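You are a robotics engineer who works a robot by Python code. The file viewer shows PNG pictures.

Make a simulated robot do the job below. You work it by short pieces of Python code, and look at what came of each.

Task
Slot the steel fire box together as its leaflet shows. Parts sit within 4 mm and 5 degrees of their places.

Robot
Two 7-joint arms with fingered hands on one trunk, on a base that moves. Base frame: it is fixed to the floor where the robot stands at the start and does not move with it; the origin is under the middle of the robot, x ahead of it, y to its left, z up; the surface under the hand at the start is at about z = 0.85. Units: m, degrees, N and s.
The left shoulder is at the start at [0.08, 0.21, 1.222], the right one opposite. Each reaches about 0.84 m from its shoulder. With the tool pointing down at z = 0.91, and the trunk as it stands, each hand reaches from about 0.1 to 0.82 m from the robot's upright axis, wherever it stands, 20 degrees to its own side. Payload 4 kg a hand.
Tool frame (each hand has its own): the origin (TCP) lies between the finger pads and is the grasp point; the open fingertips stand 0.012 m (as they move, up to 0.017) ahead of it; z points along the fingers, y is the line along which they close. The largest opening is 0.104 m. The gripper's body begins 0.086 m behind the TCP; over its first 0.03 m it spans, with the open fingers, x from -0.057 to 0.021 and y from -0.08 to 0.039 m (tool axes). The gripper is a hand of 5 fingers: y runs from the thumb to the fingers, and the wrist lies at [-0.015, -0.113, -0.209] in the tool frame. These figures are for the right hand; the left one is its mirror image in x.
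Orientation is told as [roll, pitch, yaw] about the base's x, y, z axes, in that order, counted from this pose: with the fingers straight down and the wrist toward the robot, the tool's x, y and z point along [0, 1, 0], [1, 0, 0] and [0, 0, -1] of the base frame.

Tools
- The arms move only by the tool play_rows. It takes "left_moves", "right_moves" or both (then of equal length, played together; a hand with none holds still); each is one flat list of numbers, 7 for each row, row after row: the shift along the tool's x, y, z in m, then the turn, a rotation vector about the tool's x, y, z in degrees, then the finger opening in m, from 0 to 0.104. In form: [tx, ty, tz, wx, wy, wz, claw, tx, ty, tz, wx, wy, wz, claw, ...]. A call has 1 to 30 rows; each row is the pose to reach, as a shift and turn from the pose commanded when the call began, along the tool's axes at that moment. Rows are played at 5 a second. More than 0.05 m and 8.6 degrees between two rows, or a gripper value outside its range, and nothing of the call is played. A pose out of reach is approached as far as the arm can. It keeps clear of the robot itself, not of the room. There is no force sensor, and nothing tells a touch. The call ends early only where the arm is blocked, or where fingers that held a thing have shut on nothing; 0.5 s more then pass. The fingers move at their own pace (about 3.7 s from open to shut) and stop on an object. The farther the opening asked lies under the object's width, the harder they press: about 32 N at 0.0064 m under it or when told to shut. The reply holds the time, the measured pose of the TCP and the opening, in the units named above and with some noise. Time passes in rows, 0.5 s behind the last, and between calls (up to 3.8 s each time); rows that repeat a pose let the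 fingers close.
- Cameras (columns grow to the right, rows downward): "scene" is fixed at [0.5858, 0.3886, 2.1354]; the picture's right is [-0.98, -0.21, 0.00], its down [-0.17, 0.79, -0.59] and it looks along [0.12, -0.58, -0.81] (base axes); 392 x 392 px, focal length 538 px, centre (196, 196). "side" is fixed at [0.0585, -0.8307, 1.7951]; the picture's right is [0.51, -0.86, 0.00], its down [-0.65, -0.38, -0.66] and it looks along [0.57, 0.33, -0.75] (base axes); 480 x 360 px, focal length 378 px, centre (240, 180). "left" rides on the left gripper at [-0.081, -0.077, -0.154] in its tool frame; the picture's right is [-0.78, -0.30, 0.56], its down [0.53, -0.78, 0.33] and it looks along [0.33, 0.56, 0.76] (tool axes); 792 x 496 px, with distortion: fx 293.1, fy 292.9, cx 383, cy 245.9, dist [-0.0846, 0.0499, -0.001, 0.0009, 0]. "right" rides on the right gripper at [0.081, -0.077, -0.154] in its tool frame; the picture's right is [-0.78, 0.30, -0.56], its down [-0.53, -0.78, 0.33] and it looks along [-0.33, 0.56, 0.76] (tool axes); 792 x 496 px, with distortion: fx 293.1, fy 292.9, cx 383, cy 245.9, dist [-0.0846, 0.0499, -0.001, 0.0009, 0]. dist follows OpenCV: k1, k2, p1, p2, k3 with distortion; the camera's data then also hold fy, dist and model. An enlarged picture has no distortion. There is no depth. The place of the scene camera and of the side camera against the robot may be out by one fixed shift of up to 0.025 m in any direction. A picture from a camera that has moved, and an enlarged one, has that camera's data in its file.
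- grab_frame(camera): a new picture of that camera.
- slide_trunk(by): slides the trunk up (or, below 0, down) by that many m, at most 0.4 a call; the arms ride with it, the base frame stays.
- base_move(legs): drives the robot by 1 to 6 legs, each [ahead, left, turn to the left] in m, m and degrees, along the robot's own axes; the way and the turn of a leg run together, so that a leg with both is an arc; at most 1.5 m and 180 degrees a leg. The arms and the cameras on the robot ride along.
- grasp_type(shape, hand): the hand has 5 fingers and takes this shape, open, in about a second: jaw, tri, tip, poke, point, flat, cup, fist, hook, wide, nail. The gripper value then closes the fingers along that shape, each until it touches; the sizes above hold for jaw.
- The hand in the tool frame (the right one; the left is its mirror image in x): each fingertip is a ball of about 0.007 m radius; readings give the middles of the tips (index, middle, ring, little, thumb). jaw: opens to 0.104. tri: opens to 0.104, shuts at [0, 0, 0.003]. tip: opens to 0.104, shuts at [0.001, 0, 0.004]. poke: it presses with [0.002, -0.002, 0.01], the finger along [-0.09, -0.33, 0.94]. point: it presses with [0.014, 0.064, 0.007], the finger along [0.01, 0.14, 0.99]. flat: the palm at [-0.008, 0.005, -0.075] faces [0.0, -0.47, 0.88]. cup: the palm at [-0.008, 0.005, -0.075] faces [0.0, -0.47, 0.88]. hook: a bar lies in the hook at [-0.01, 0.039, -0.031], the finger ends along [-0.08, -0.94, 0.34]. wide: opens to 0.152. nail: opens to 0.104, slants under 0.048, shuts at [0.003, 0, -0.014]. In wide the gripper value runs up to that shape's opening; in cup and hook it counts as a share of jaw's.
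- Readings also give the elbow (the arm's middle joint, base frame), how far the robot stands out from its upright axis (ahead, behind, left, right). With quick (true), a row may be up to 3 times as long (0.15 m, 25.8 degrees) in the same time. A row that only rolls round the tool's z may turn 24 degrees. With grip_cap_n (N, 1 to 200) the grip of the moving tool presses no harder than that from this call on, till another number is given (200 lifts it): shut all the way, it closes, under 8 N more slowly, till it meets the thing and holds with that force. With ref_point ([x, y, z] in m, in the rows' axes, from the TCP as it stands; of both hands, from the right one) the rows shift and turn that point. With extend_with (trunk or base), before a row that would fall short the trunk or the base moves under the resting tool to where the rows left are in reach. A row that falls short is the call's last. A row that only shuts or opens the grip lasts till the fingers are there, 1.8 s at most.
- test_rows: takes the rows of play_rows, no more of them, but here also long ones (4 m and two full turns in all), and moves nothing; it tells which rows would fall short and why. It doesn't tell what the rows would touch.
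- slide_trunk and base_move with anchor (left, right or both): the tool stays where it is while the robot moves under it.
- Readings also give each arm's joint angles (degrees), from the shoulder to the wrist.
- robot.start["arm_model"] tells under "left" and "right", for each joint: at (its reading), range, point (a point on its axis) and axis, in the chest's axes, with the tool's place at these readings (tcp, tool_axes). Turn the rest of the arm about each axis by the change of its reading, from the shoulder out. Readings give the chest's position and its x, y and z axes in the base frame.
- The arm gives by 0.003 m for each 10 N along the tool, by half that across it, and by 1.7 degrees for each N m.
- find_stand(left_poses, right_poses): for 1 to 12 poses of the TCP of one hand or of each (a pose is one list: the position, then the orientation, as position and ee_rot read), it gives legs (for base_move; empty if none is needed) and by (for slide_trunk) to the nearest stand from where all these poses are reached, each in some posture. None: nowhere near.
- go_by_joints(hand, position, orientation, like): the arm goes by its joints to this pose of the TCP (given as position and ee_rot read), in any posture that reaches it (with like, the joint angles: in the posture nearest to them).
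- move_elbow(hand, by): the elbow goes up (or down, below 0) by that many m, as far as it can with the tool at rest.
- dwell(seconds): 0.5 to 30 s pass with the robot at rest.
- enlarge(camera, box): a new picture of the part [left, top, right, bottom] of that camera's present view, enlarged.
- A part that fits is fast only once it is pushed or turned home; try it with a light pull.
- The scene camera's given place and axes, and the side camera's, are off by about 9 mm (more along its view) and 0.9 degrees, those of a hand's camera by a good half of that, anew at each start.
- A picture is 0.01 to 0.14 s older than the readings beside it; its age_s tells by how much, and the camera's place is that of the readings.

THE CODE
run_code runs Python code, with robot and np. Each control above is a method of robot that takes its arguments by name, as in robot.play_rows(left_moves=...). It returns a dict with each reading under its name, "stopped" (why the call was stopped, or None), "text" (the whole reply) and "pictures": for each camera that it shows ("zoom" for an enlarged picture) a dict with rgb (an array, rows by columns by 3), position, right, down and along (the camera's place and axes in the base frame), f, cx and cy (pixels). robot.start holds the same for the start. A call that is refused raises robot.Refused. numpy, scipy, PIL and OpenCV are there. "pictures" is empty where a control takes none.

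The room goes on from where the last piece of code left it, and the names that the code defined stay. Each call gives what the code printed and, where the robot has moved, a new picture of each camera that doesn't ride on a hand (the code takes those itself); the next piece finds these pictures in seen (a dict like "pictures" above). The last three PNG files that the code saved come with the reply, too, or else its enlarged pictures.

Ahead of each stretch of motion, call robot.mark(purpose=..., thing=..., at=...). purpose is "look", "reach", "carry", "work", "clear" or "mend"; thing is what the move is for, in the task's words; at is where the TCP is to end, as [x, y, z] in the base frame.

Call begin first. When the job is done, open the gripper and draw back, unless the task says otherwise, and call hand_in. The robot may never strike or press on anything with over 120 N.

Request:
begin()

```text
The code runs in /workdir/runs/start0.
t: 0.0
left_position: [0.5638, 0.1133, 1.1475]
left_ee_rot: [0.1, 0.1, 0.0]
left_finger_gap: 0.1039
left_shape: jaw
left_fingertips: [[-0.0055, 0.0579, 0.0027], [0.0115, 0.0597, 0.0038], [0.0286, 0.0595, 0.0004], [0.0427, 0.0567, -0.0189], [-0.0004, -0.0585, 0.0015]]
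left_joint angles: [-22.1, 66.4, 13.3, 89.0, -21.9, -115.2, -3.8]
left_elbow: [0.3253, 0.1018, 1.0835]
right_position: [0.4628, -0.3693, 1.2095]
right_ee_rot: [0.1, 0.1, 0.0]
right_finger_gap: 0.1037
right_shape: jaw
right_fingertips: [[0.0053, 0.0583, 0.0026], [-0.0113, 0.0593, 0.0043], [-0.0285, 0.0585, -0.0002], [-0.0426, 0.0571, -0.0193], [0.0012, -0.0585, 0.0023]]
right_joint angles: [58.3, 81.2, -29.5, 95.2, 63.8, -115.4, 14.1]
right_elbow: [0.2252, -0.4674, 1.1576]
trunk travel left (down, up): [-0.597, 0.243]
robot x, y, heading: [0.0013, -0.0011, 0.1]
stands out: [0.641, 0.27, 0.293, 0.536]
chest position: [0.0036, -0.0013, 1.2216]
chest axes: [[1.0, 0.0, -0.0028], [0.0, 1.0, 0.0013], [0.0028, -0.0013, 1.0]]
at 0 s; pictures: scene, side
```

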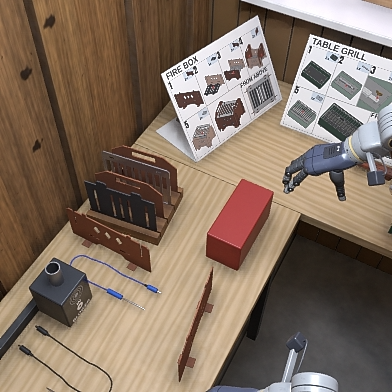

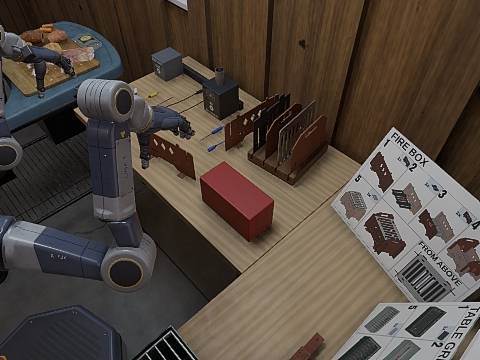

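```python
from PIL import Image
import cv2
def save(p,name):
    Image.fromarray(np.asarray(p['rgb'] if isinstance(p,dict) else p).astype(np.uint8)).save(name)
def zoom(cam,box,name):
    r=robot.enlarge(camera=cam,box=box)
    p=r['pictures']['zoom']; save(p,name); return p
z1=zoom('scene',[155,10,285,165],'a.png')
z2=zoom('side',[325,120,480,310],'b.png')
z3=zoom('scene',[55,130,200,285],'c.png')
print(z1['rgb'].shape,{k:v for k,v in z1.items() if k!='rgb'})
print(robot.start.keys())
print(robot.start['arm_model'])
```

```text
(392, 392, 3) {'position': array([0.5858, 0.3886, 2.1354]), 'right': array([-0.9784, -0.2067,  0.    ]), 'down': array([-0.1664,  0.7877, -0.5932]), 'along': array([ 0.1226, -0.5804, -0.805 ]), 'f': 1361.9, 'cx': 135.3, 'cy': 470.4, 'age_s': 0.099}
dict_keys(['stopped', 'text', 't', 'left_position', 'left_ee_rot', 'left_finger_gap', 'left_shape', 'left_fingertips', 'left_joint angles', 'left_elbow', 'right_position', 'right_ee_rot', 'right_finger_gap', 'right_shape', 'right_fingertips', 'right_joint angles', 'right_elbow', 'trunk travel left (down, up)', 'robot x, y, heading', 'stands out', 'chest position', 'chest axes', 'pictures', 'arm_model'])
{'left': {'at': [-22.08, 66.35, 13.3, 88.99, -21.87, -115.21, -3.82], 'range': [[-107.0, 107.0], [-66.0, 124.0], [-147.0, 147.0], [2.0, 147.0], [-164.0, 164.0], [-115.0, 115.0], [-172.0, 172.0]], 'point': [[0.0764, 0.2116, 0.07], [0.0766, 0.2115, 0.0], [0.1531, 0.1805, -0.0358], [0.3226, 0.1067, -0.1373], [0.35, 0.1195, -0.044], [0.444, 0.1321, 0.1366], [0.4864, 0.132, 0.0809]], 'axis': [[-0.0028, 0.0013, 1.0], [-0.376, -0.9266, 0.0001], [-0.8499, 0.3449, 0.3983], [-0.2809, -0.9362, 0.2112], [-0.4606, -0.0615, -0.8855], [0.0529, -0.9977, 0.0418], [-0.6054, 0.0012, 0.7959]], 'slides': [False, False, False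, False, False, False, False], 'tcp': [0.5584, 0.1168, -0.0721], 'tool_axes': [[0.0001, 1.0, -0.0014], [1.0, -0.0001, 0.0045], [0.0045, -0.0014, -1.0]]}, 'right': {'at': [58.32, 81.16, -29.46, 95.19, 63.84, -115.43, 14.09], 'range': [[-107.0, 107.0], [-66.0, 124.0], [-147.0, 147.0], [2.0, 147.0], [-164.0, 164.0], [-115.0, 115.0], [-172.0, 172.0]], 'point': [[0.0764, -0.2084, 0.0706], [0.0766, -0.2085, 0.0006], [0.1233, -0.2842, -0.013], [0.2227, -0.4637, -0.062], [0.2534, -0.426, 0.0231], [0.3427, -0.3809, 0.2009], [0.385, -0.381, 0.1452]], 'axis': [[0.0028, -0.0013, -1.0], [-0.851, -0.5252, -0.0017], [0.5194, -0.8411, -0.1512], [-0.7026, -0.521, 0.4847], [0.4374, 0.221, 0.8717], [0.1939, -0.9697, 0.1485], [0.6052, -0.0009, -0.7961]], 'slides': [False, False, False, False, False, False, False], 'tcp': [0.457, -0.3662, -0.0078], 'tool_axes': [[-0.0001, 1.0, -0.0012], [1.0, 0.0001, 0.0043], [0.0043, -0.0012, -1.0]]}}
at 0 s; pictures: a.png, b.png, c.png
```

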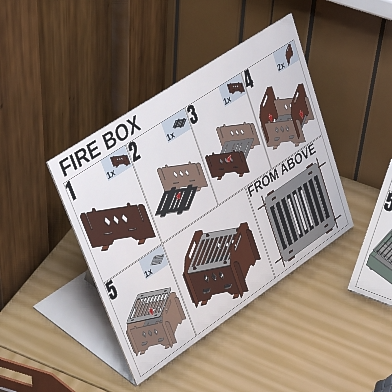

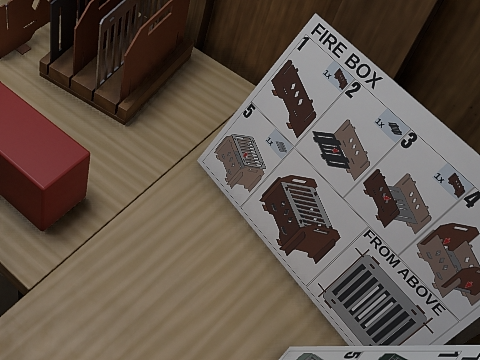

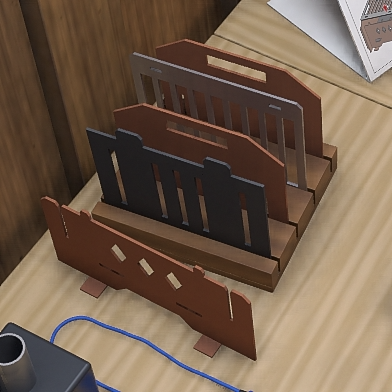

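```python
def mosaic(cam,box,name=None,S=6):
    # stitched 6x view in the camera's native pixel frame
    base=robot.start['pictures'][cam]
    H,W=base['rgb'].shape[:2]
    tw,th=W//S,H//S
    l,t,r,b=box
    out=np.zeros(((b-t)*S,(r-l)*S,3),np.uint8)
    f=base['f']*S; cx=(base['cx']-l)*S; cy=(base['cy']-t)*S
    for y in range(t,b,th-2):
        for x in range(l,r,tw-2):
            x0=min(x,W-tw); y0=min(y,H-th)
            p=robot.enlarge(camera=cam,box=[x0,y0,x0+tw,y0+th])['pictures']['zoom']
            s=f/p['f']
            M=np.array([[s,0,cx-s*p['cx']+0.5*s-0.5],[0,s,cy-s*p['cy']+0.5*s-0.5]])
            im=cv2.warpAffine(np.asarray(p['rgb']).astype(np.uint8),M,(out.shape[1],out.shape[0]),flags=cv2.INTER_CUBIC,borderMode=cv2.BORDER_REPLICATE)
            m=cv2.warpAffine(np.ones(p['rgb'].shape[:2],np.uint8),M,(out.shape[1],out.shape[0]),flags=cv2.INTER_NEAREST)
            out[m>0]=im[m>0]
    d={k:p[k] for k in ['position','right','down','along']}
    d.update(rgb=out,f=f,cx=cx,cy=cy)
    if name: save(d,name)
    return d
for c in ['scene','side']: print({k:v for k,v in robot.start['pictures'][c].items() if k!='rgb'})
L1=mosaic('scene',[155,10,285,165],'a.png')
L2=mosaic('side',[325,120,480,310],'b.png')
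```

```text
{'position': array([0.5858, 0.3886, 2.1354]), 'right': array([-0.9784, -0.2067,  0.    ]), 'down': array([-0.1664,  0.7877, -0.5932]), 'along': array([ 0.1226, -0.5804, -0.805 ]), 'f': 538.5, 'cx': 196.0, 'cy': 196.0, 'age_s': 0.099}
{'position': array([ 0.0585, -0.8307,  1.7951]), 'right': array([ 0.5072, -0.8618,  0.    ]), 'down': array([-0.6499, -0.3825, -0.6567]), 'along': array([ 0.566 ,  0.3331, -0.7541]), 'f': 378.4, 'cx': 240.0, 'cy': 180.0, 'age_s': 0.123}
at 0 s; pictures: a.png, b.png
```

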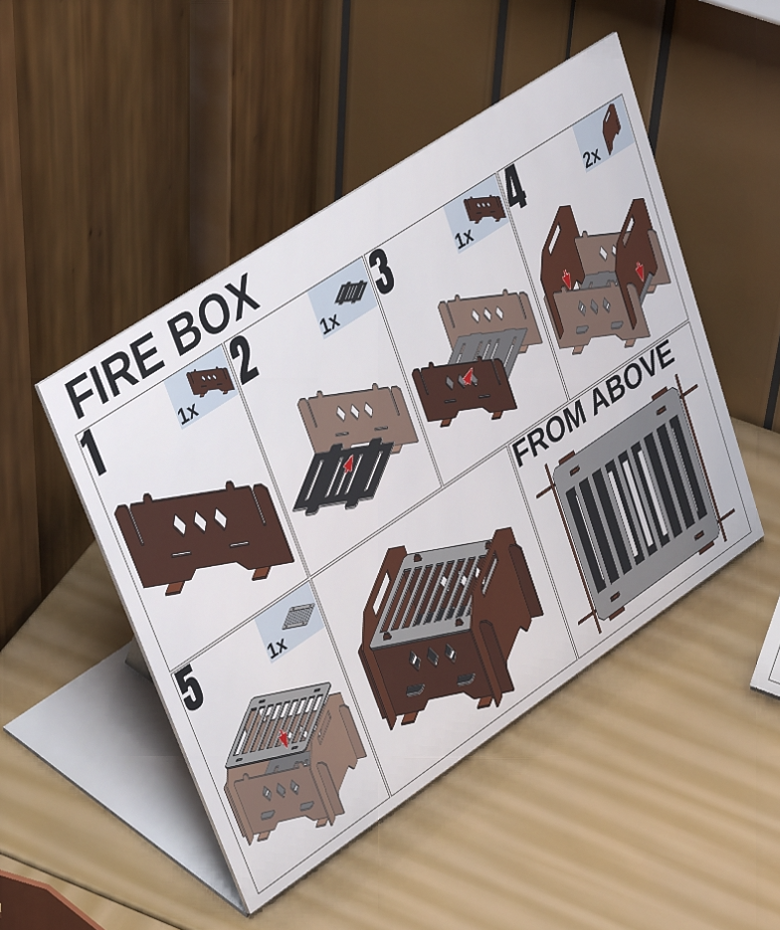

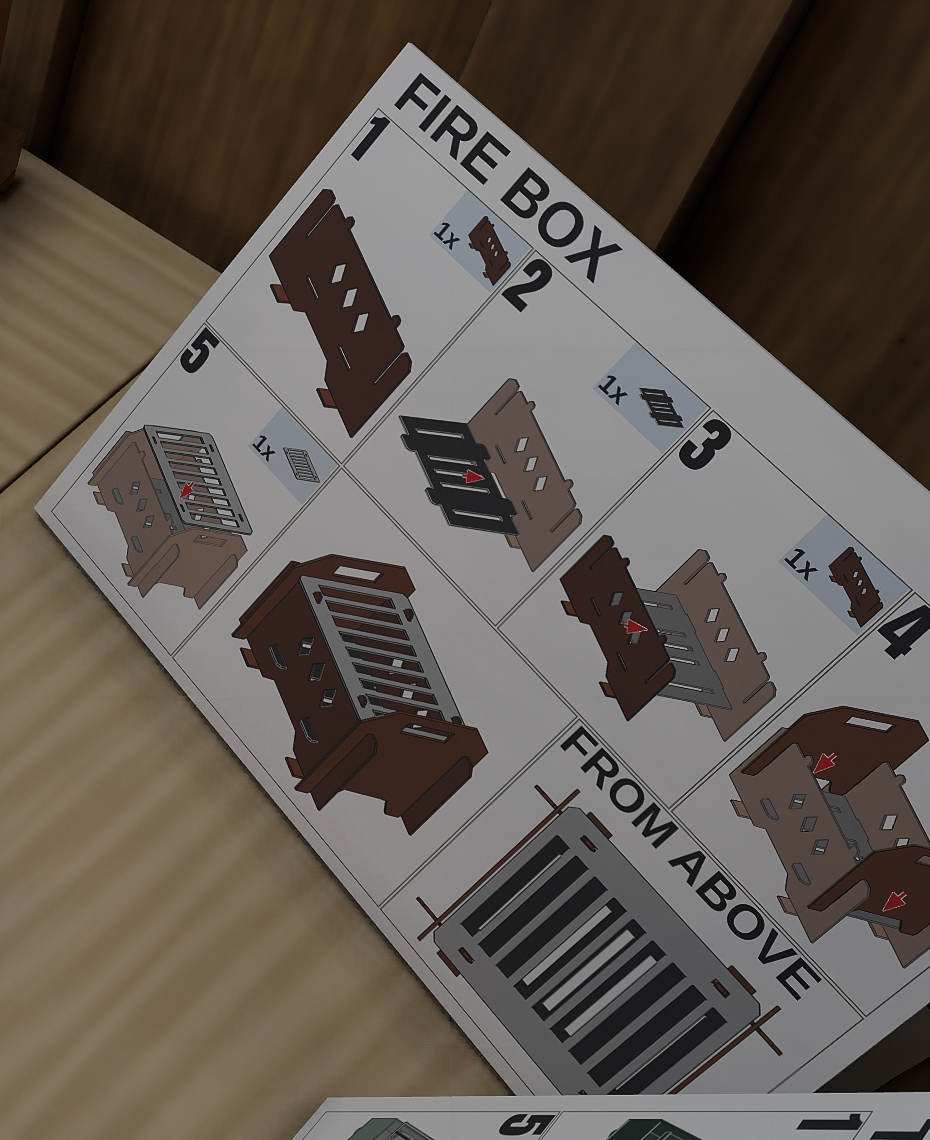

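```python
src=np.float32([[36,384],[615,33],[764,540],[248,915]])
dst=np.float32([[0,0],[1500,0],[1500,1100],[0,1100]])
Hh=cv2.getPerspectiveTransform(src,dst)
save(cv2.warpPerspective(L1['rgb'],Hh,(1500,1100),flags=cv2.INTER_CUBIC),'a.png')
# side
s1=np.float32([[36,384],[248,915],[578,659],[690,322]]).reshape(-1,1,2)
d1=cv2.perspectiveTransform(np.float32([[36,384],[248,915],[390,797],[690,322],[366,258]]).reshape(-1,1,2),Hh).reshape(-1,2)
H2,_=cv2.findHomography(np.float32([[410,43],[35,511],[380,906],[863,1018],[712,410]]),d1)
im=cv2.warpPerspective(L2['rgb'],H2,(1500,1100),flags=cv2.INTER_CUBIC)
save(np.clip((im/255.)**0.7*330,0,255),'b.png')
```

```text
at 0 s; pictures: a.png, b.png
```

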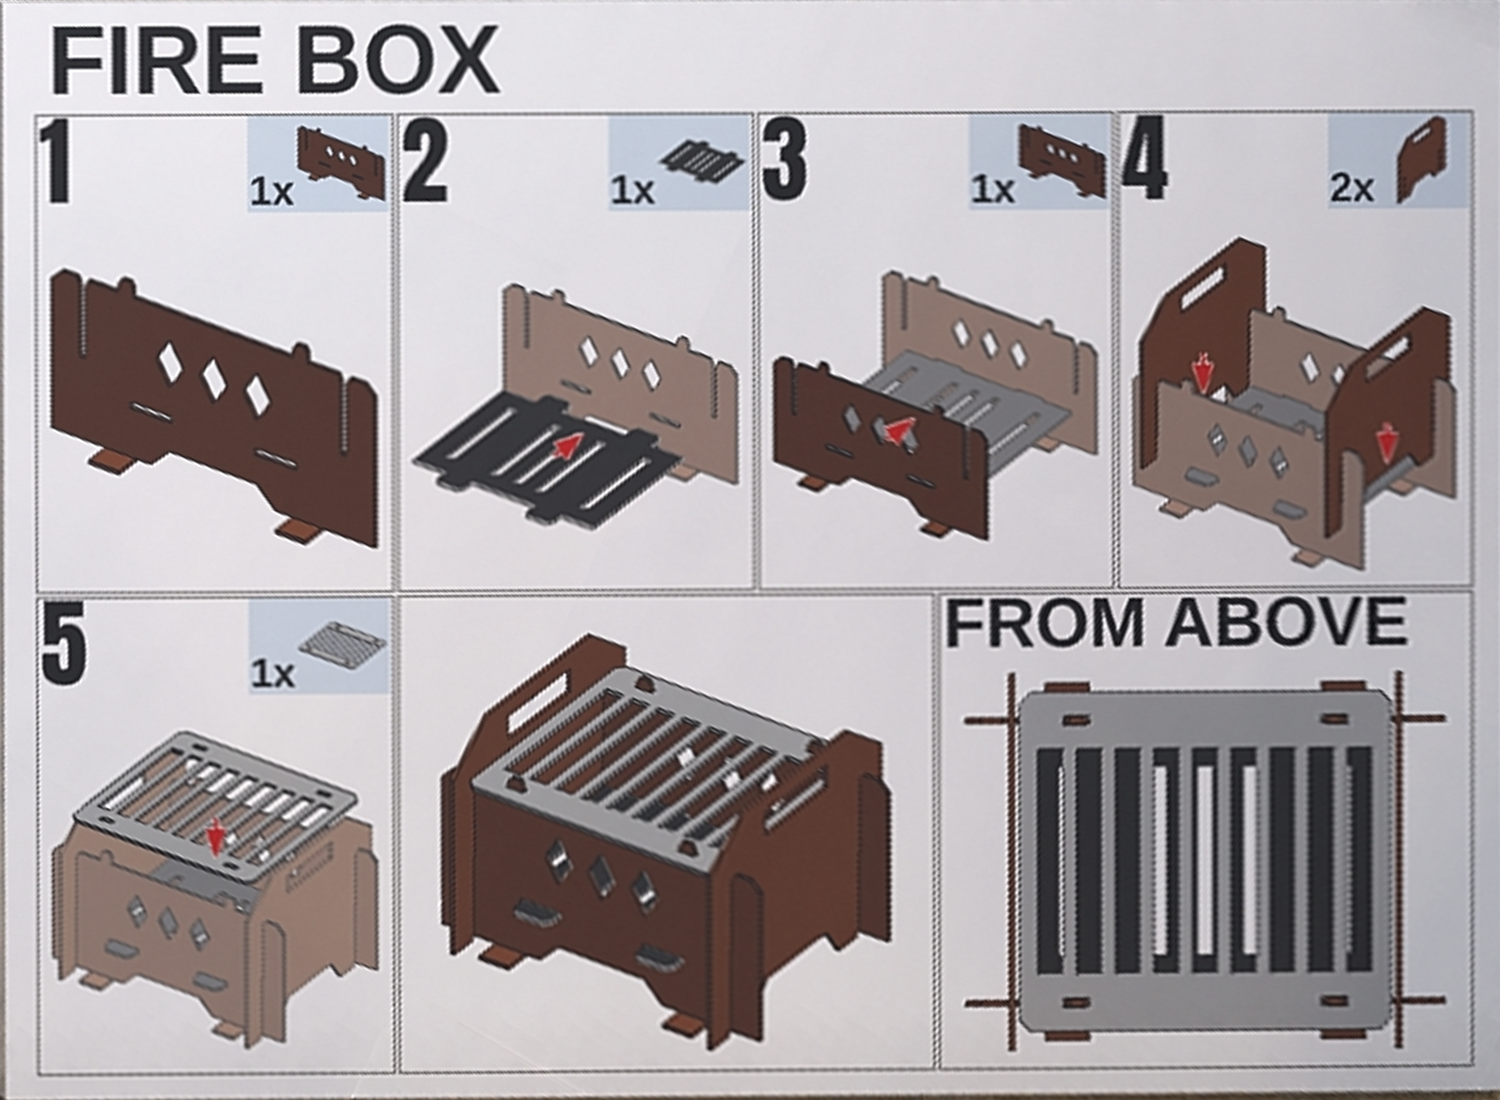

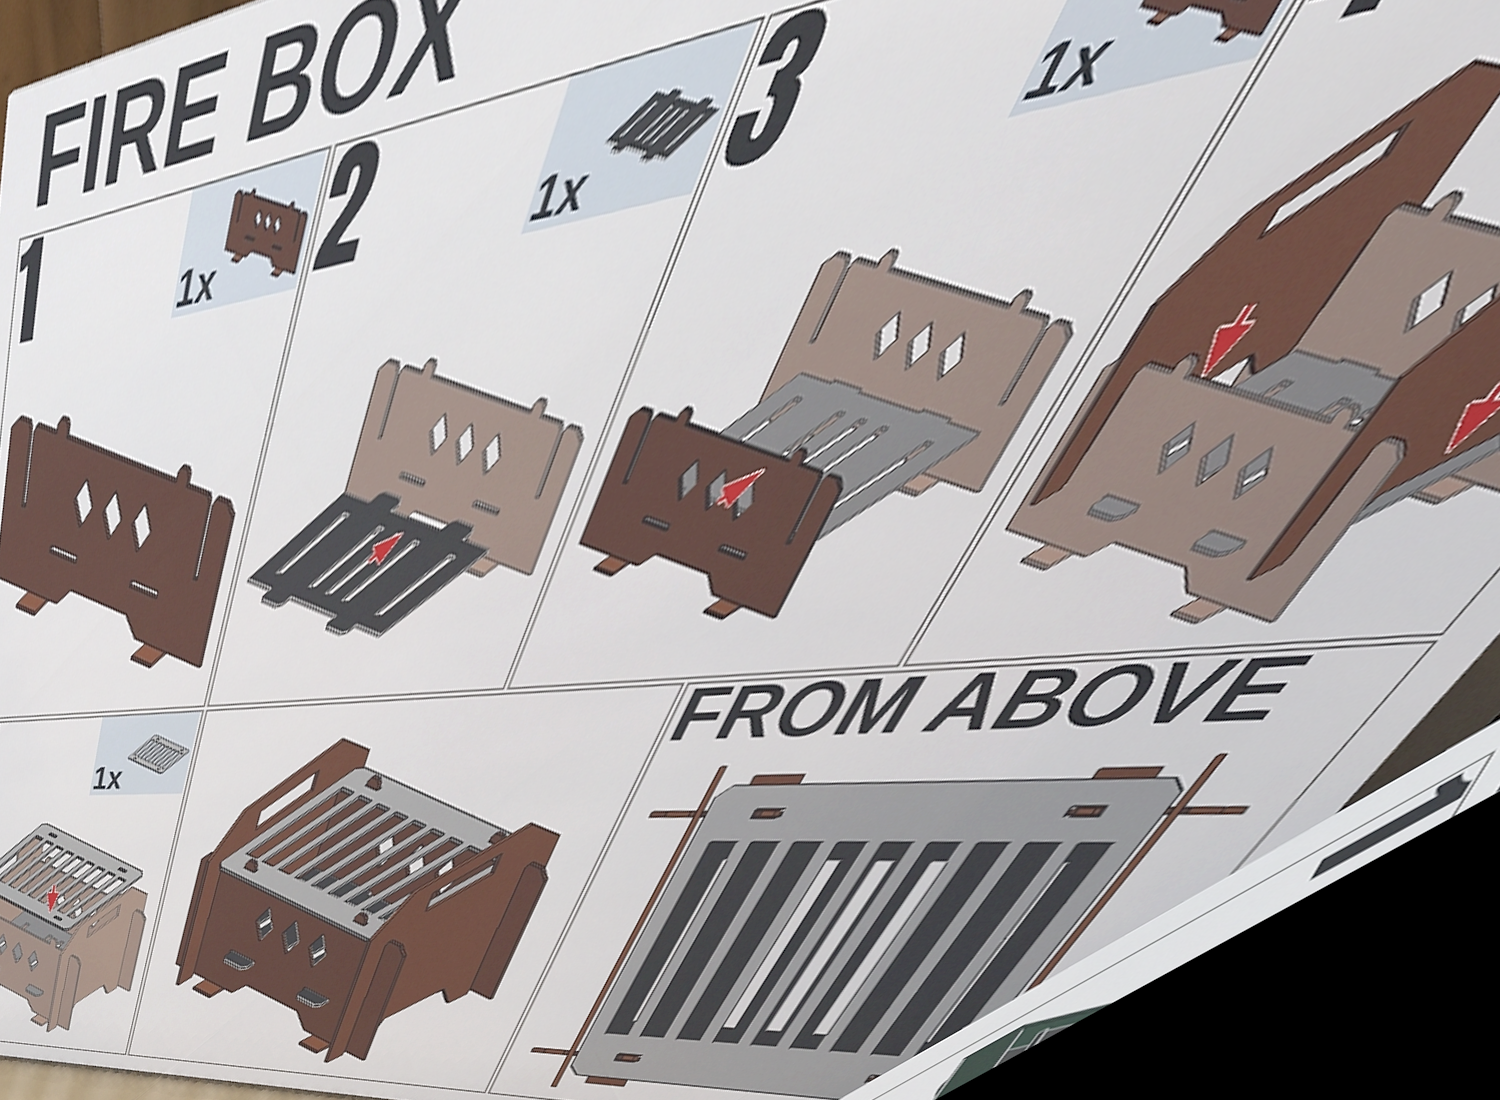

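```python
def bright(im,g=0.7,k=300): return np.clip((np.asarray(im)/255.)**g*k,0,255).astype(np.uint8)
A1=mosaic('scene',[55,130,200,285]); save(cv2.resize(bright(A1['rgb'],.8,270),None,fx=1.5,fy=1.5,interpolation=cv2.INTER_CUBIC),'a.png')
A2=mosaic('side',[210,75,345,200]); save(cv2.resize(bright(A2['rgb'],.6,330),None,fx=1.5,fy=1.5,interpolation=cv2.INTER_CUBIC),'b.png')
A3=mosaic('scene',[140,170,310,392],'c.png')
```

```text
at 0 s; pictures: a.png, b.png, c.png
```

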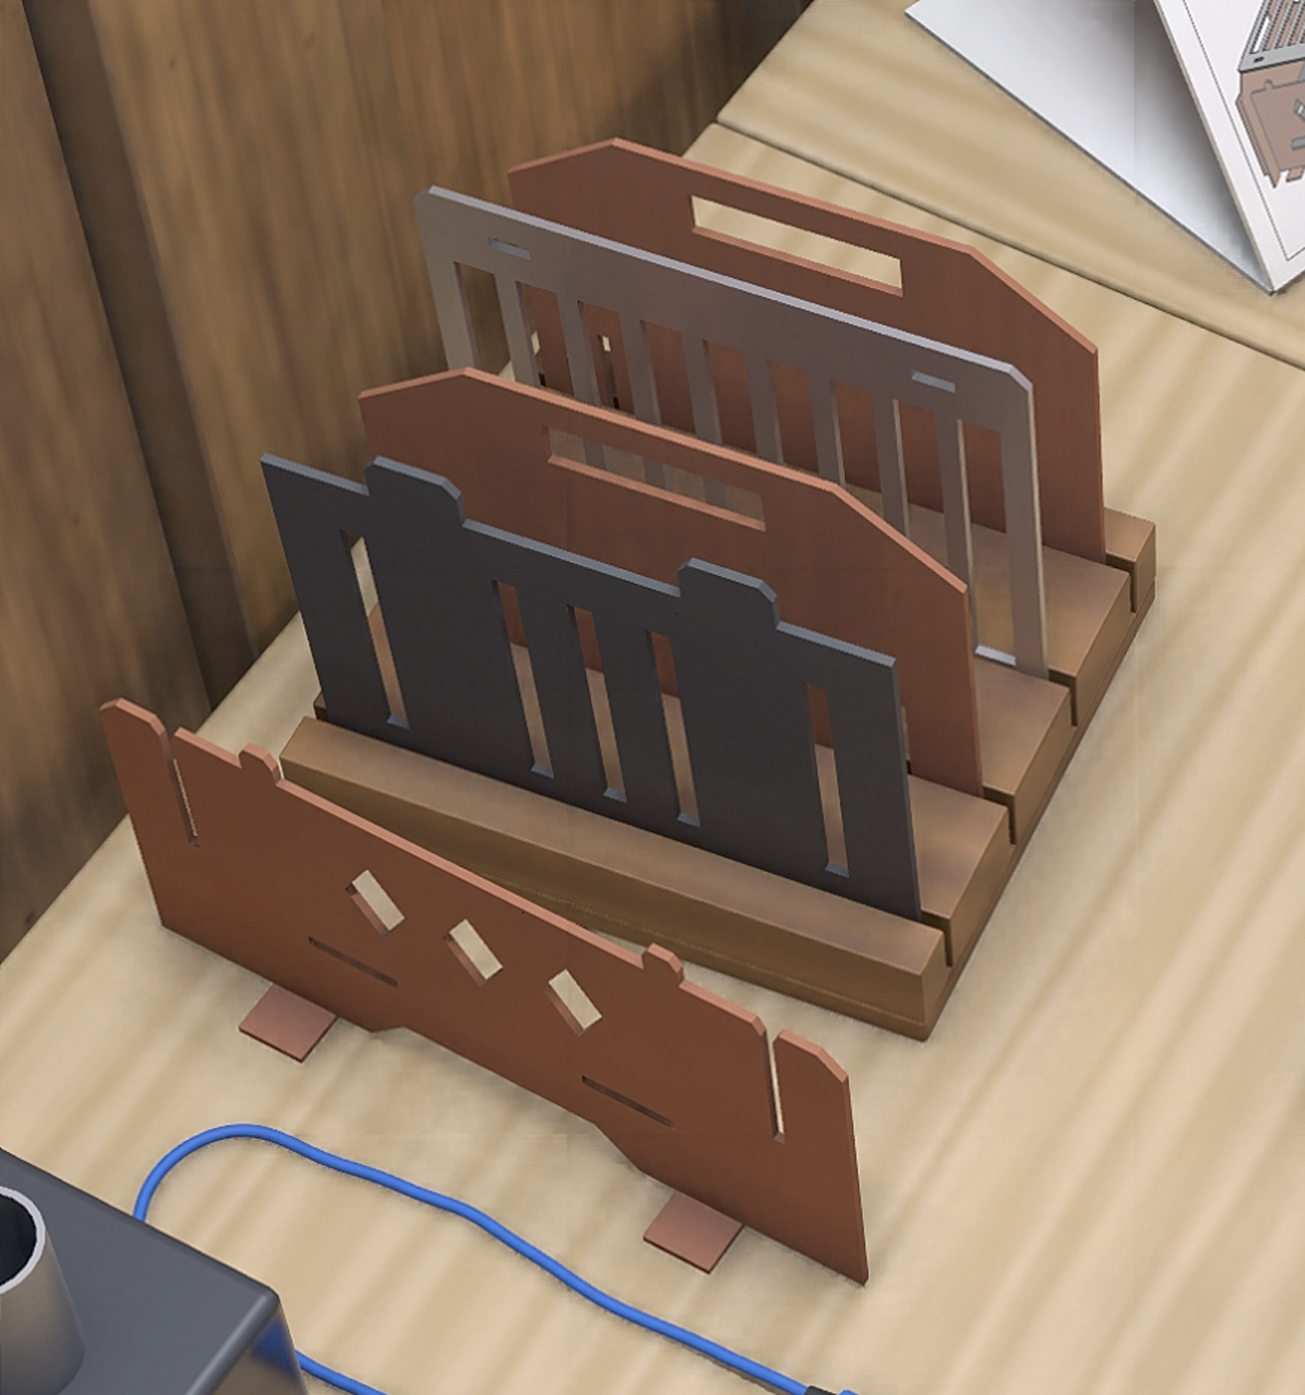

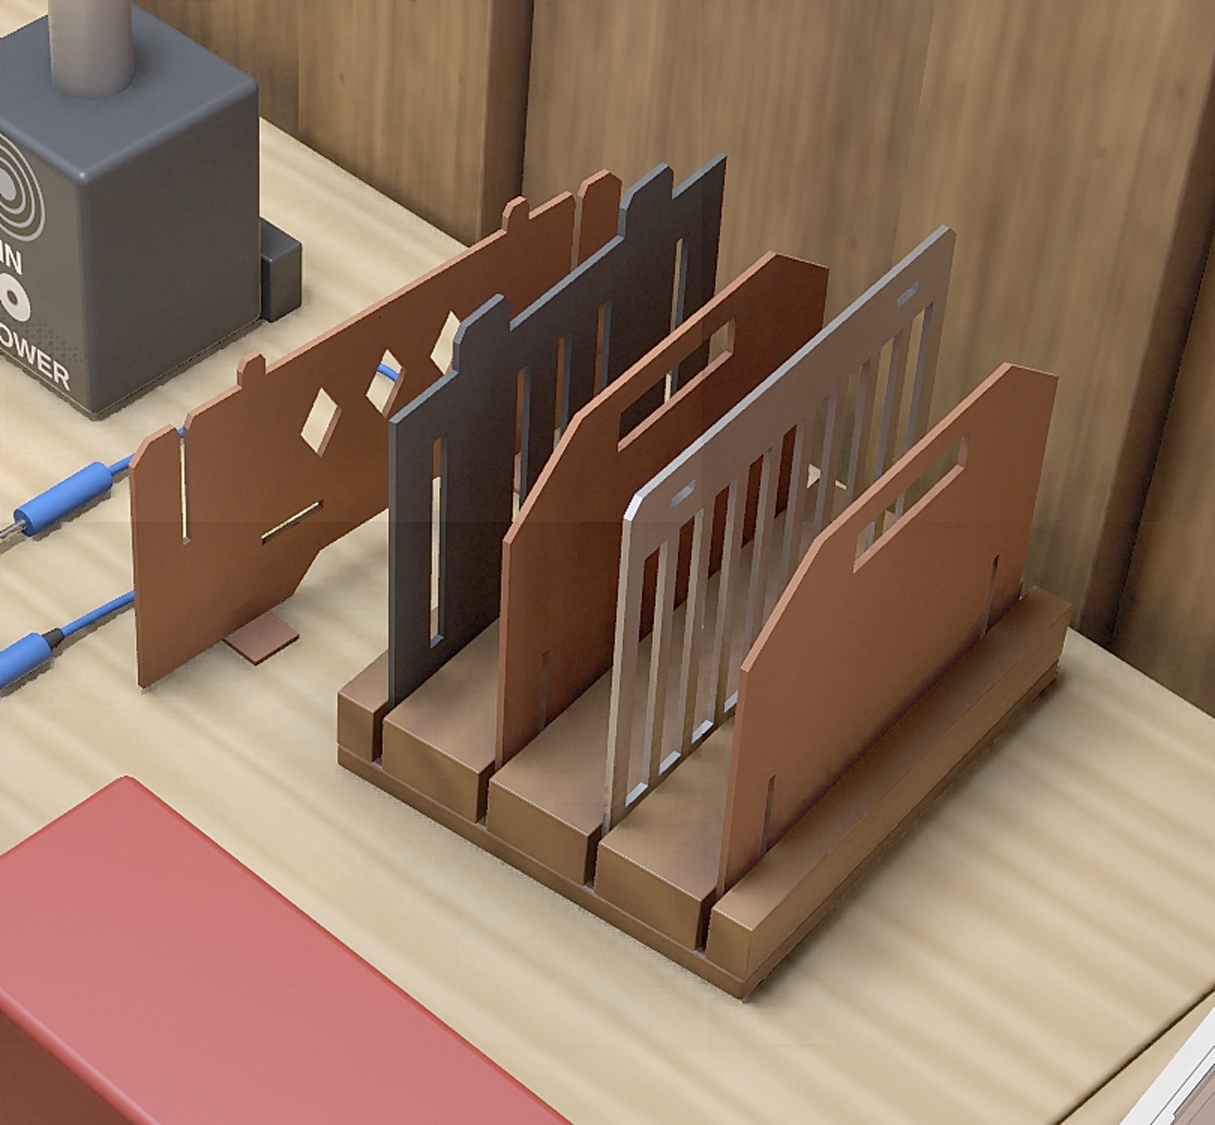

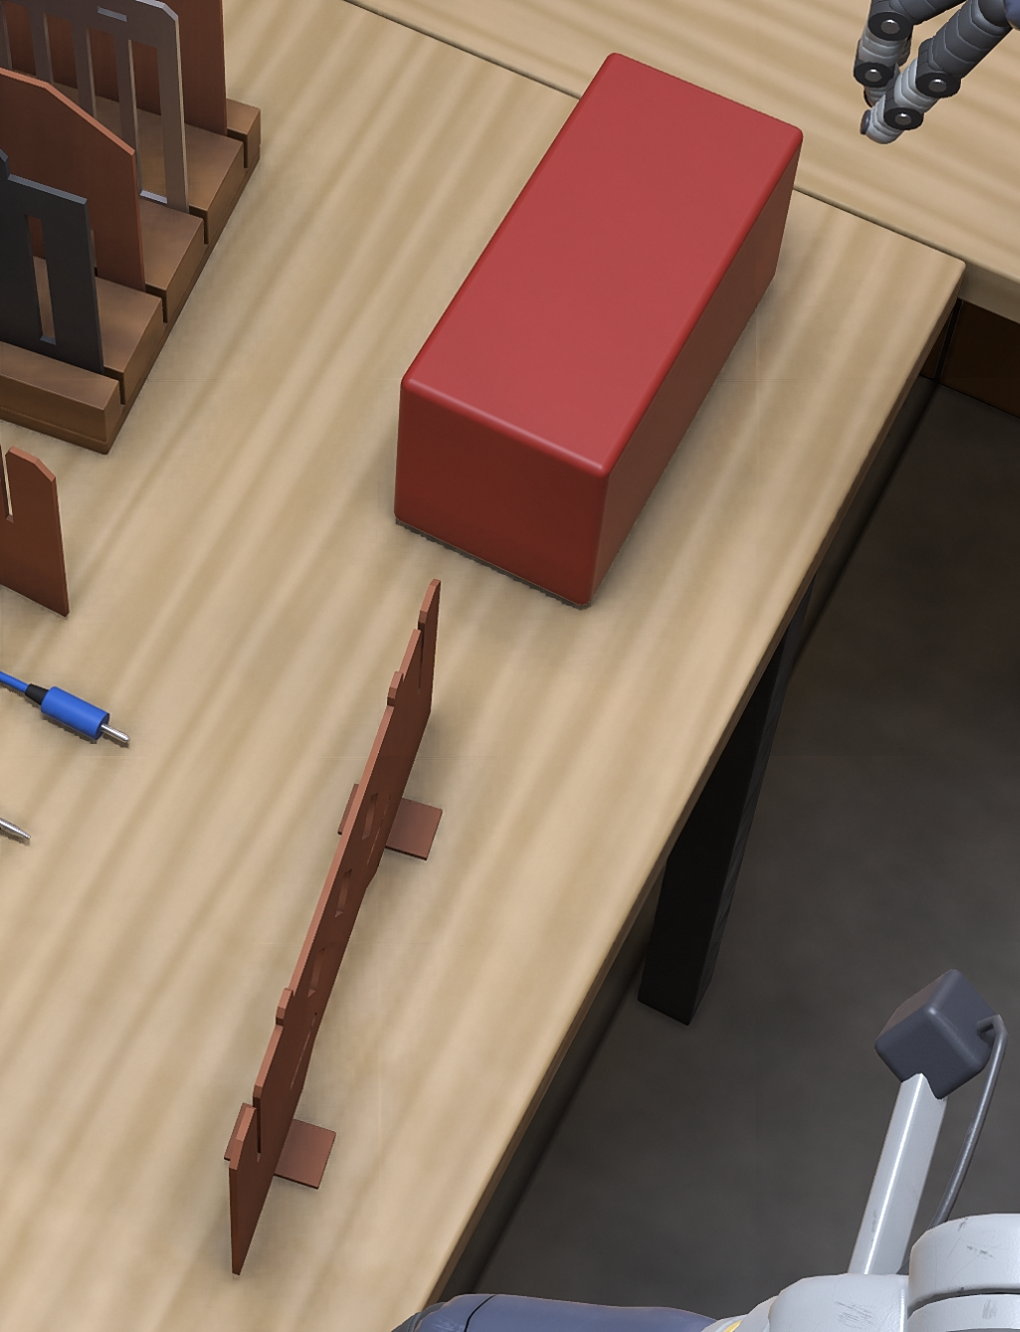

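```python
def grab(cam,name=None):
    r=robot.grab_frame(camera=cam); p=r['pictures'][cam]
    if name: save(p,name)
    return p
pl=grab('left','a.png'); pr=grab('right','b.png')
print({k:v for k,v in pl.items() if k!='rgb'})
A4=mosaic('side',[110,40,300,250]); save(bright(A4['rgb'],.6,320),'c.png')
```

```text
{'position': array([0.4887, 0.0322, 1.3004]), 'right': array([-0.2964, -0.7756, -0.5574]), 'down': array([-0.7767,  0.5354, -0.3318]), 'along': array([ 0.5557,  0.3345, -0.7611]), 'f': 293.1, 'cx': 383.0, 'cy': 245.9, 'fy': 292.9, 'dist': array([-0.0846,  0.0499, -0.001 ,  0.0009,  0.    ]), 'model': 'radial', 'age_s': 0.032}
at 0 s; pictures: a.png, b.png, c.png
```

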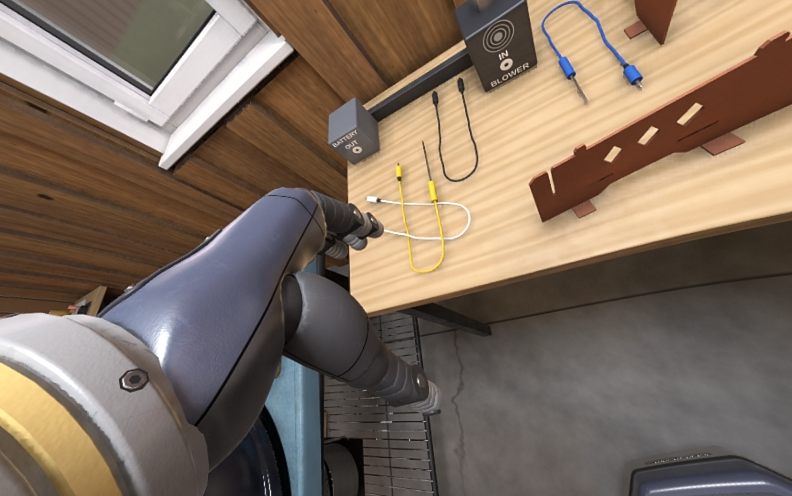

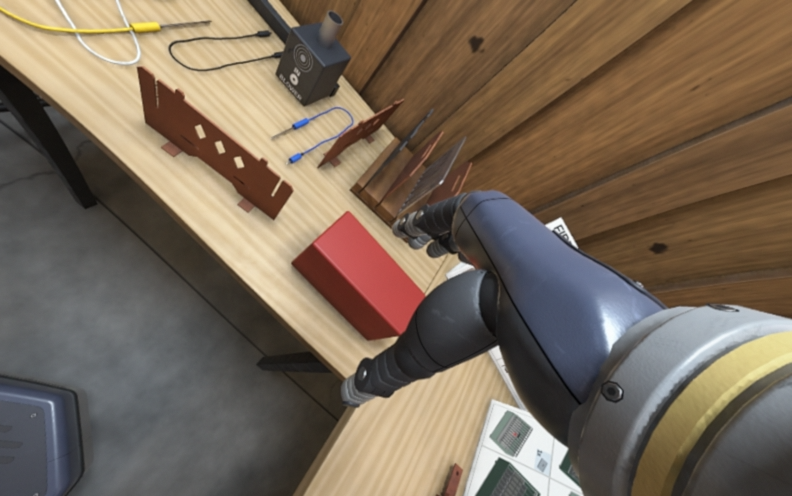

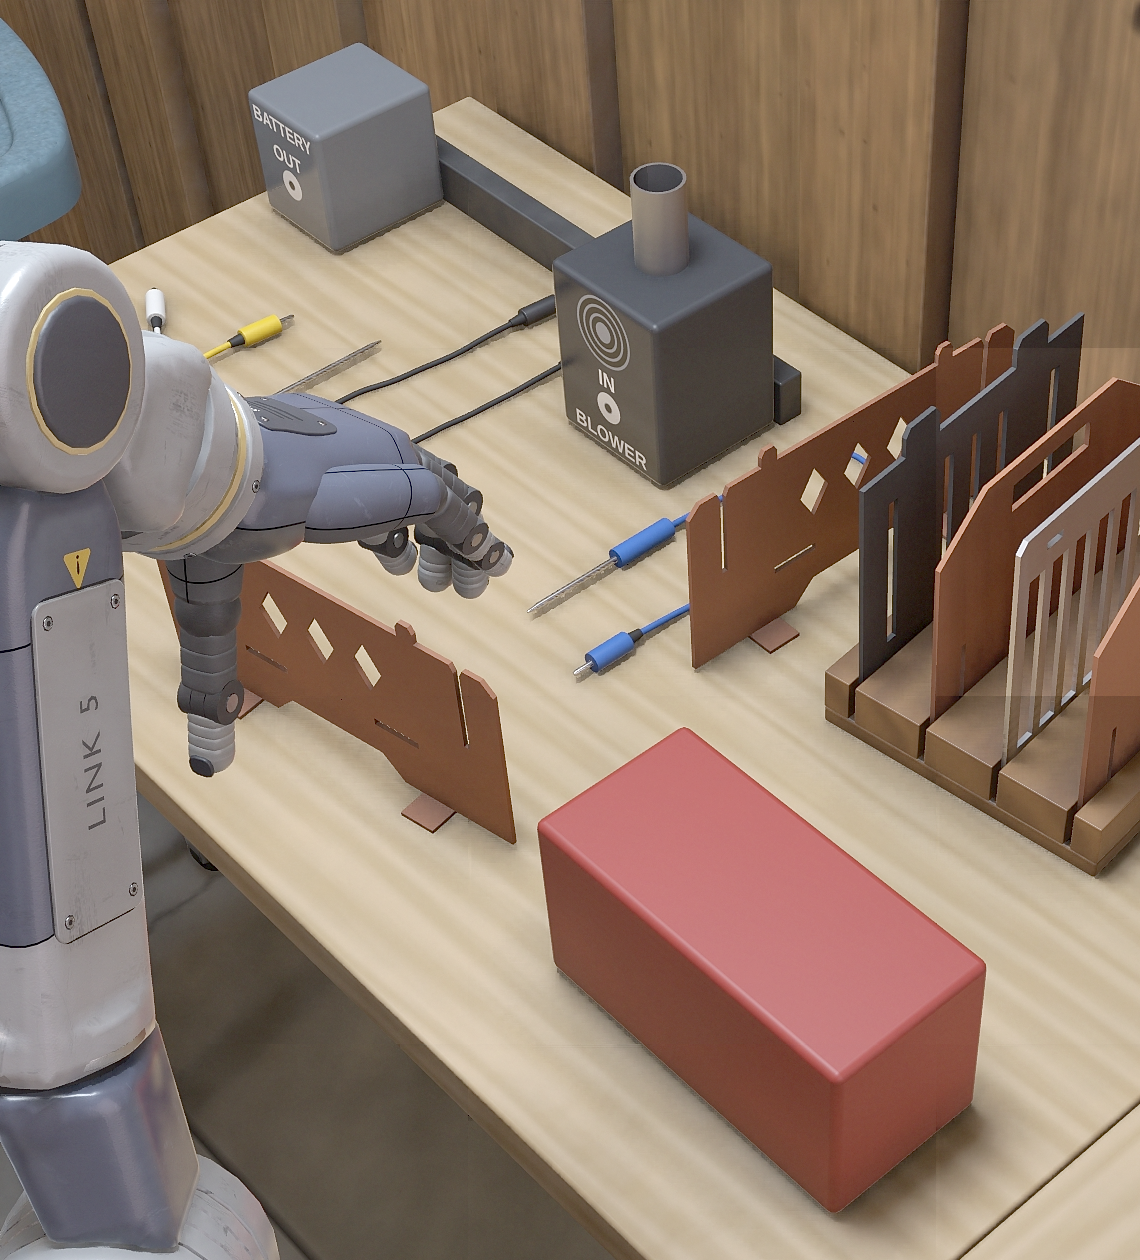

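```python
from scipy.spatial.transform import Rotation as Rot
from scipy.optimize import least_squares
np.set_printoptions(precision=4,suppress=True,linewidth=160)
def camR(p): 
    R=np.array([p['right'],p['down'],p['along']]).T
    u,s,vt=np.linalg.svd(R); return u@vt
def ray(p,u,v):
    if 'dist' in p:
        K=np.array([[p['f'],0,p['cx']],[0,p['fy'],p['cy']],[0,0,1]])
        x,y=cv2.undistortPoints(np.array([[[u,v]]],float),K,np.array(p['dist'])).ravel()
    else: x=(u-p['cx'])/p['f']; y=(v-p['cy'])/p['f']
    d=camR(p)@np.array([x,y,1.]); return np.array(p['position']),d/np.linalg.norm(d)
def proj(p,X):
    X=np.atleast_2d(X); c=(X-p['position'])@camR(p)
    x=c[:,0]/c[:,2]; y=c[:,1]/c[:,2]
    if 'dist' in p:
        k1,k2,p1,p2,k3=p['dist']; r2=x*x+y*y; g=1+k1*r2+k2*r2*r2
        xd=x*g+2*p1*x*y+p2*(r2+2*x*x); yd=y*g+p1*(r2+2*y*y)+2*p2*x*y
        return np.c_[p['f']*xd+p['cx'],p['fy']*yd+p['cy']]
    return np.c_[p['f']*x+p['cx'],p['f']*y+p['cy']]
def tri(obs):
    A=np.zeros((3,3));b=np.zeros(3);rs=[]
    for p,u,v in obs:
        o,d=ray(p,u,v); M=np.eye(3)-np.outer(d,d); A+=M; b+=M@o; rs.append((o,M))
    X=np.linalg.solve(A,b); return X,np.array([np.linalg.norm(M@(X-o)) for o,M in rs])
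def onz(p,u,v,z):
    o,d=ray(p,u,v); return o+d*(z-o[2])/d[2]
pairs={'B near bottom':((865,1283),(142,687)),'B near top':((846,1079),(133,467)),'floor near top':((893,660),(393,422)),'floor far top':((264,457),(724,156)),
'end1 near sh':((965,587),(507,542)),'end1 far sh':((361,396),(827,268)),'end2 near sh':((1096,350),(745,670)),'end2 far sh':((511,171),(1056,376)),'rack c':((925,1040),(339,765)),'rack top c':((922,975),(339,692)),'rack c2 top':((1155,524),(752,932)),'grate near':((1030,385),(628,518))}
for k,(a,b) in pairs.items():
    print(k,*tri([(A1,a[0]/1.5,a[1]/1.5),(A2,b[0]/1.5,b[1]/1.5)]))
for k,(a,b) in {'A r bottom':((430,712),(514,842)),'A r top':((437,581),(495,698)),'box1':((403,381),(685,728)),'box2':((607,474),(539,825)),'box3':((802,131),(836,1080)),'box4':((612,53),(986,963))}.items():
    print(k,*tri([(A3,*a),(A4,*b)]))
print('A left bottom',tri([(A3,237,1273),(pl,543,221),(pr,146,122)]))
print('A r bottom',tri([(A3,430,712),(A4,514,842),(pr,275,219)]))
FS=mosaic('scene',[0,0,392,392],S=4); FD=mosaic('side',[0,0,480,360],S=4)
def topdown(p,z=0.85,x0=0.3,x1=1.2,y0=-0.9,y1=0.5,s=1000):
    ys=y1-np.arange(int((y1-y0)*s))/s; xs=x1-np.arange(int((x1-x0)*s))/s
    Y,X=np.meshgrid(ys,xs); P=np.c_[X.ravel(),Y.ravel(),np.full(X.size,z)]
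    uv=proj(p,P).astype(np.float32)-0.5
    im=cv2.remap(np.asarray(p['rgb']).astype(np.uint8),uv[:,0].reshape(X.shape),uv[:,1].reshape(X.shape),cv2.INTER_LINEAR)
    for x in np.arange(np.ceil(x0*10),x1*10)/10:
        r=int((x1-x)*s); cv2.line(im,(0,r),(im.shape[1],r),(0,255,255),1); cv2.putText(im,'%.1f'%x,(2,r-2),0,.5,(0,255,0),1)
    for y in np.arange(np.ceil(y0*10),y1*10)/10:
        c=int((y1-y)*s); cv2.line(im,(c,0),(c,im.shape[0]),(0,255,255),1); cv2.putText(im,'%.1f'%y,(c+2,14),0,.5,(0,255,0),1)
    return im
save(topdown(FS),'a.png'); save(bright(topdown(FD)),'b.png')
```

```text
B near bottom [ 0.8633 -0.2847  0.8262] [0.0136 0.0136]
B near top [ 0.8607 -0.2868  0.9449] [0.0132 0.0132]
floor near top [ 0.8697 -0.3918  1.0049] [0.0131 0.0131]
floor far top [ 1.0707 -0.4257  1.0044] [0.0124 0.0124]
end1 near sh [ 0.8627 -0.4421  0.9764] [0.0136 0.0136]
end1 far sh [ 1.0619 -0.4756  0.976 ] [0.0133 0.0133]
end2 near sh [ 0.8461 -0.5414  0.9755] [0.0148 0.0148]
end2 far sh [ 1.0449 -0.5749  0.9759] [0.0144 0.0144]
rack c [ 0.8671 -0.3737  0.8241] [0.0137 0.0137]
rack top c [ 0.8658 -0.3732  0.8649] [0.0142 0.0142]
rack c2 top [ 0.8349 -0.5619  0.863 ] [0.0154 0.0154]
grate near [ 0.8528 -0.4908  1.0169] [0.014 0.014]
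A r bottom [ 0.6925 -0.2703  0.8274] [0.0143 0.0143]
A r top [ 0.6919 -0.272   0.9442] [0.0136 0.0136]
box1 [ 0.7252 -0.3683  0.9419] [0.0138 0.0138]
box2 [ 0.6314 -0.3402  0.9415] [0.0145 0.0145]
box3 [ 0.5724 -0.5433  0.9397] [0.0153 0.0153]
box4 [ 0.6658 -0.5716  0.9403] [0.0158 0.0158]
A left bottom (array([ 0.7062, -0.0171,  0.8232]), array([0.0136, 0.0183, 0.0073]))
A r bottom (array([ 0.6907, -0.2761,  0.8253]), array([0.0156, 0.0151, 0.0095]))
at 0 s; pictures: a.png, b.png
```

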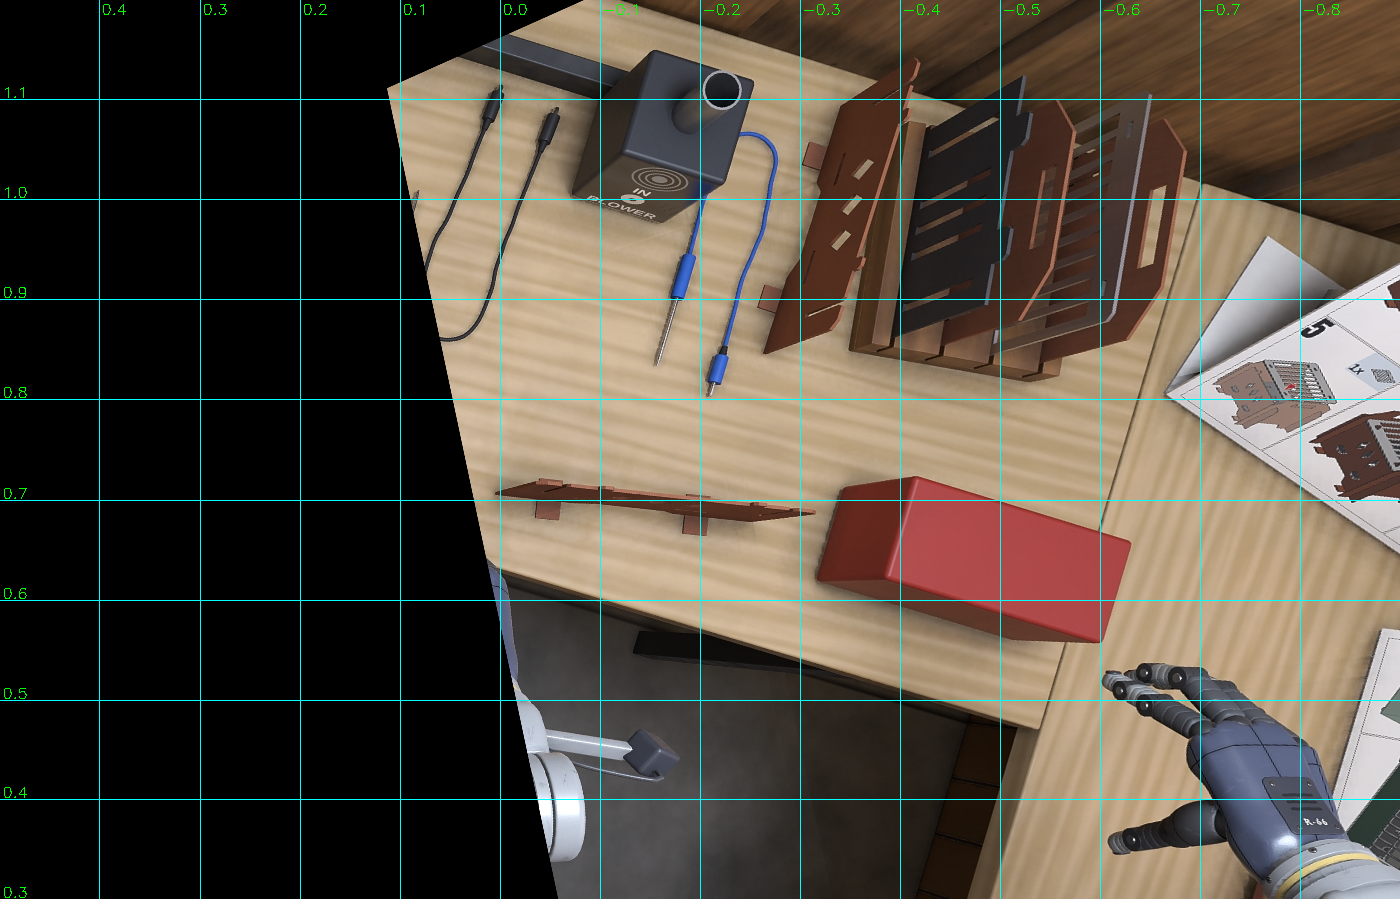

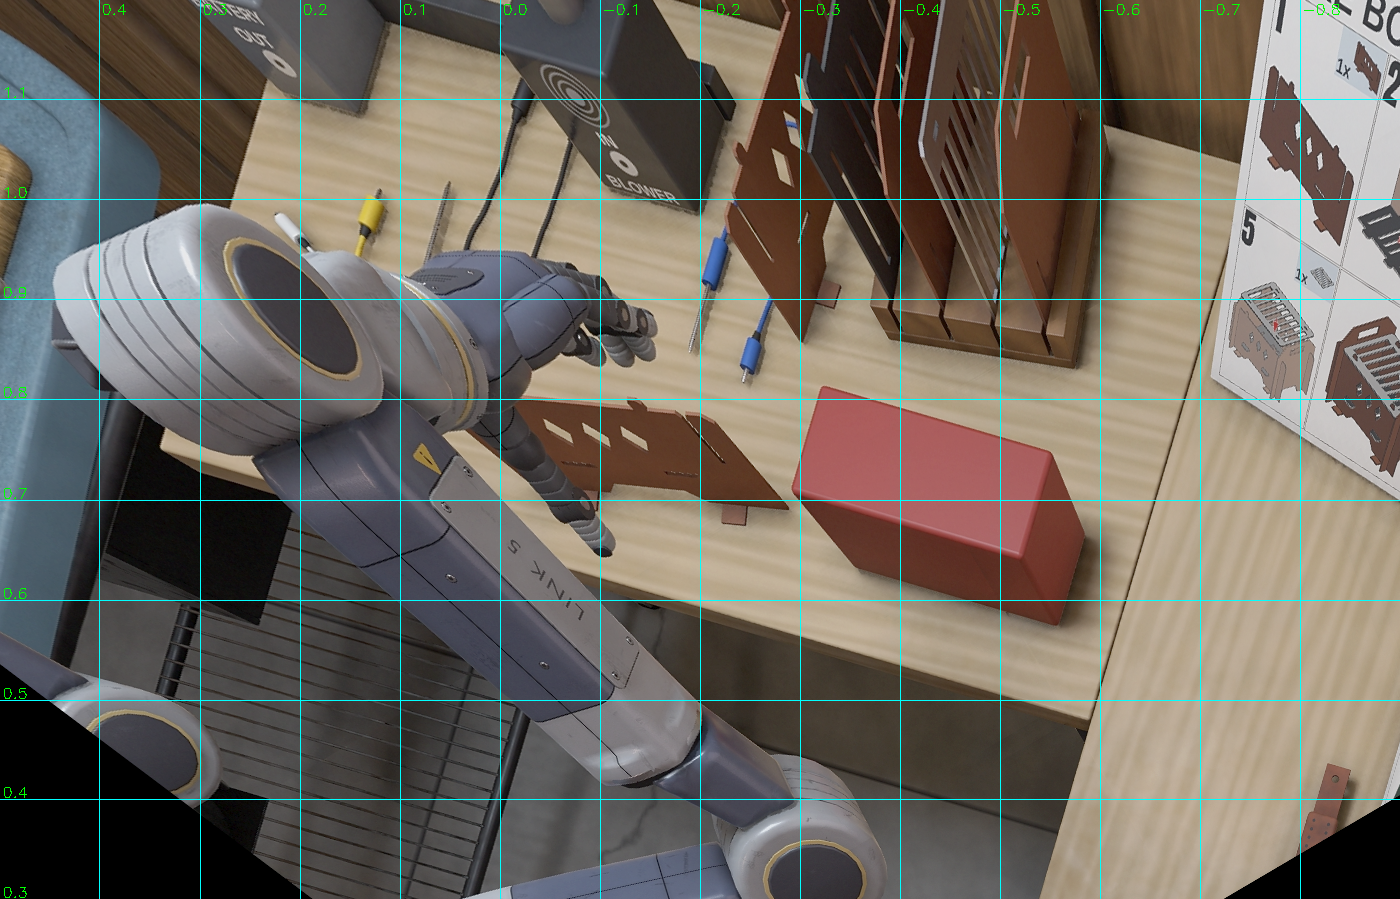

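```python
zl=zoom('left',[500,0,792,240],'a.png'); print({k:v for k,v in zl.items() if k!='rgb'},zl['rgb'].shape)
zr=zoom('right',[120,50,320,230],'b.png'); print({k:v for k,v in zr.items() if k!='rgb'})
print({k:v for k,v in pr.items() if k!='rgb'})
Hh=mosaic('scene',[270,100,392,215]); save(cv2.resize(bright(Hh['rgb']),None,fx=1.5,fy=1.5,interpolation=cv2.INTER_CUBIC),'c.png')
import time
for i in range(4):
    t0=time.time(); r=robot.grab_frame(camera='left'); print(time.time()-t0,r.keys() if i==0 else '',r.get('t'),r.get('left_position'),r.get('left_ee_rot'),r['pictures']['left']['position'],r['pictures']['left']['along'])
print(r['text'])
```

```text
{'position': array([0.4887, 0.0322, 1.3004]), 'right': array([-0.2964, -0.7756, -0.5574]), 'down': array([-0.7767,  0.5354, -0.3318]), 'along': array([ 0.5557,  0.3345, -0.7611]), 'f': 586.4, 'cx': -120.3, 'cy': 508.6, 'age_s': 0.032} (498, 792, 3)
{'position': array([ 0.3882, -0.2882,  1.3664]), 'right': array([ 0.2956, -0.7768,  0.5561]), 'down': array([-0.7771, -0.534 , -0.333 ]), 'along': array([ 0.5557, -0.3337, -0.7615]), 'f': 780.7, 'cx': 844.4, 'cy': 540.7, 'age_s': 0.038}
{'position': array([ 0.3882, -0.2882,  1.3664]), 'right': array([ 0.2956, -0.7768,  0.5561]), 'down': array([-0.7771, -0.534 , -0.333 ]), 'along': array([ 0.5557, -0.3337, -0.7615]), 'f': 293.1, 'cx': 383.0, 'cy': 245.9, 'fy': 292.9, 'dist': array([-0.0846,  0.0499, -0.001 ,  0.0009,  0.    ]), 'model': 'radial', 'age_s': 0.038}
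1.3842957019805908 dict_keys(['stopped', 'text', 'taken', 'pictures']) None None None [0.4887 0.0322 1.3004] [ 0.5557  0.3345 -0.7611]
1.1395132541656494  None None None [0.4887 0.0322 1.3004] [ 0.5557  0.3345 -0.7611]
0.4203019142150879  None None None [0.4887 0.0322 1.3004] [ 0.5557  0.3345 -0.7611]
0.3697195053100586  None None None [0.4887 0.0322 1.3004] [ 0.5557  0.3345 -0.7611]
taken
at 0 s; pictures: a.png, b.png, c.png
```

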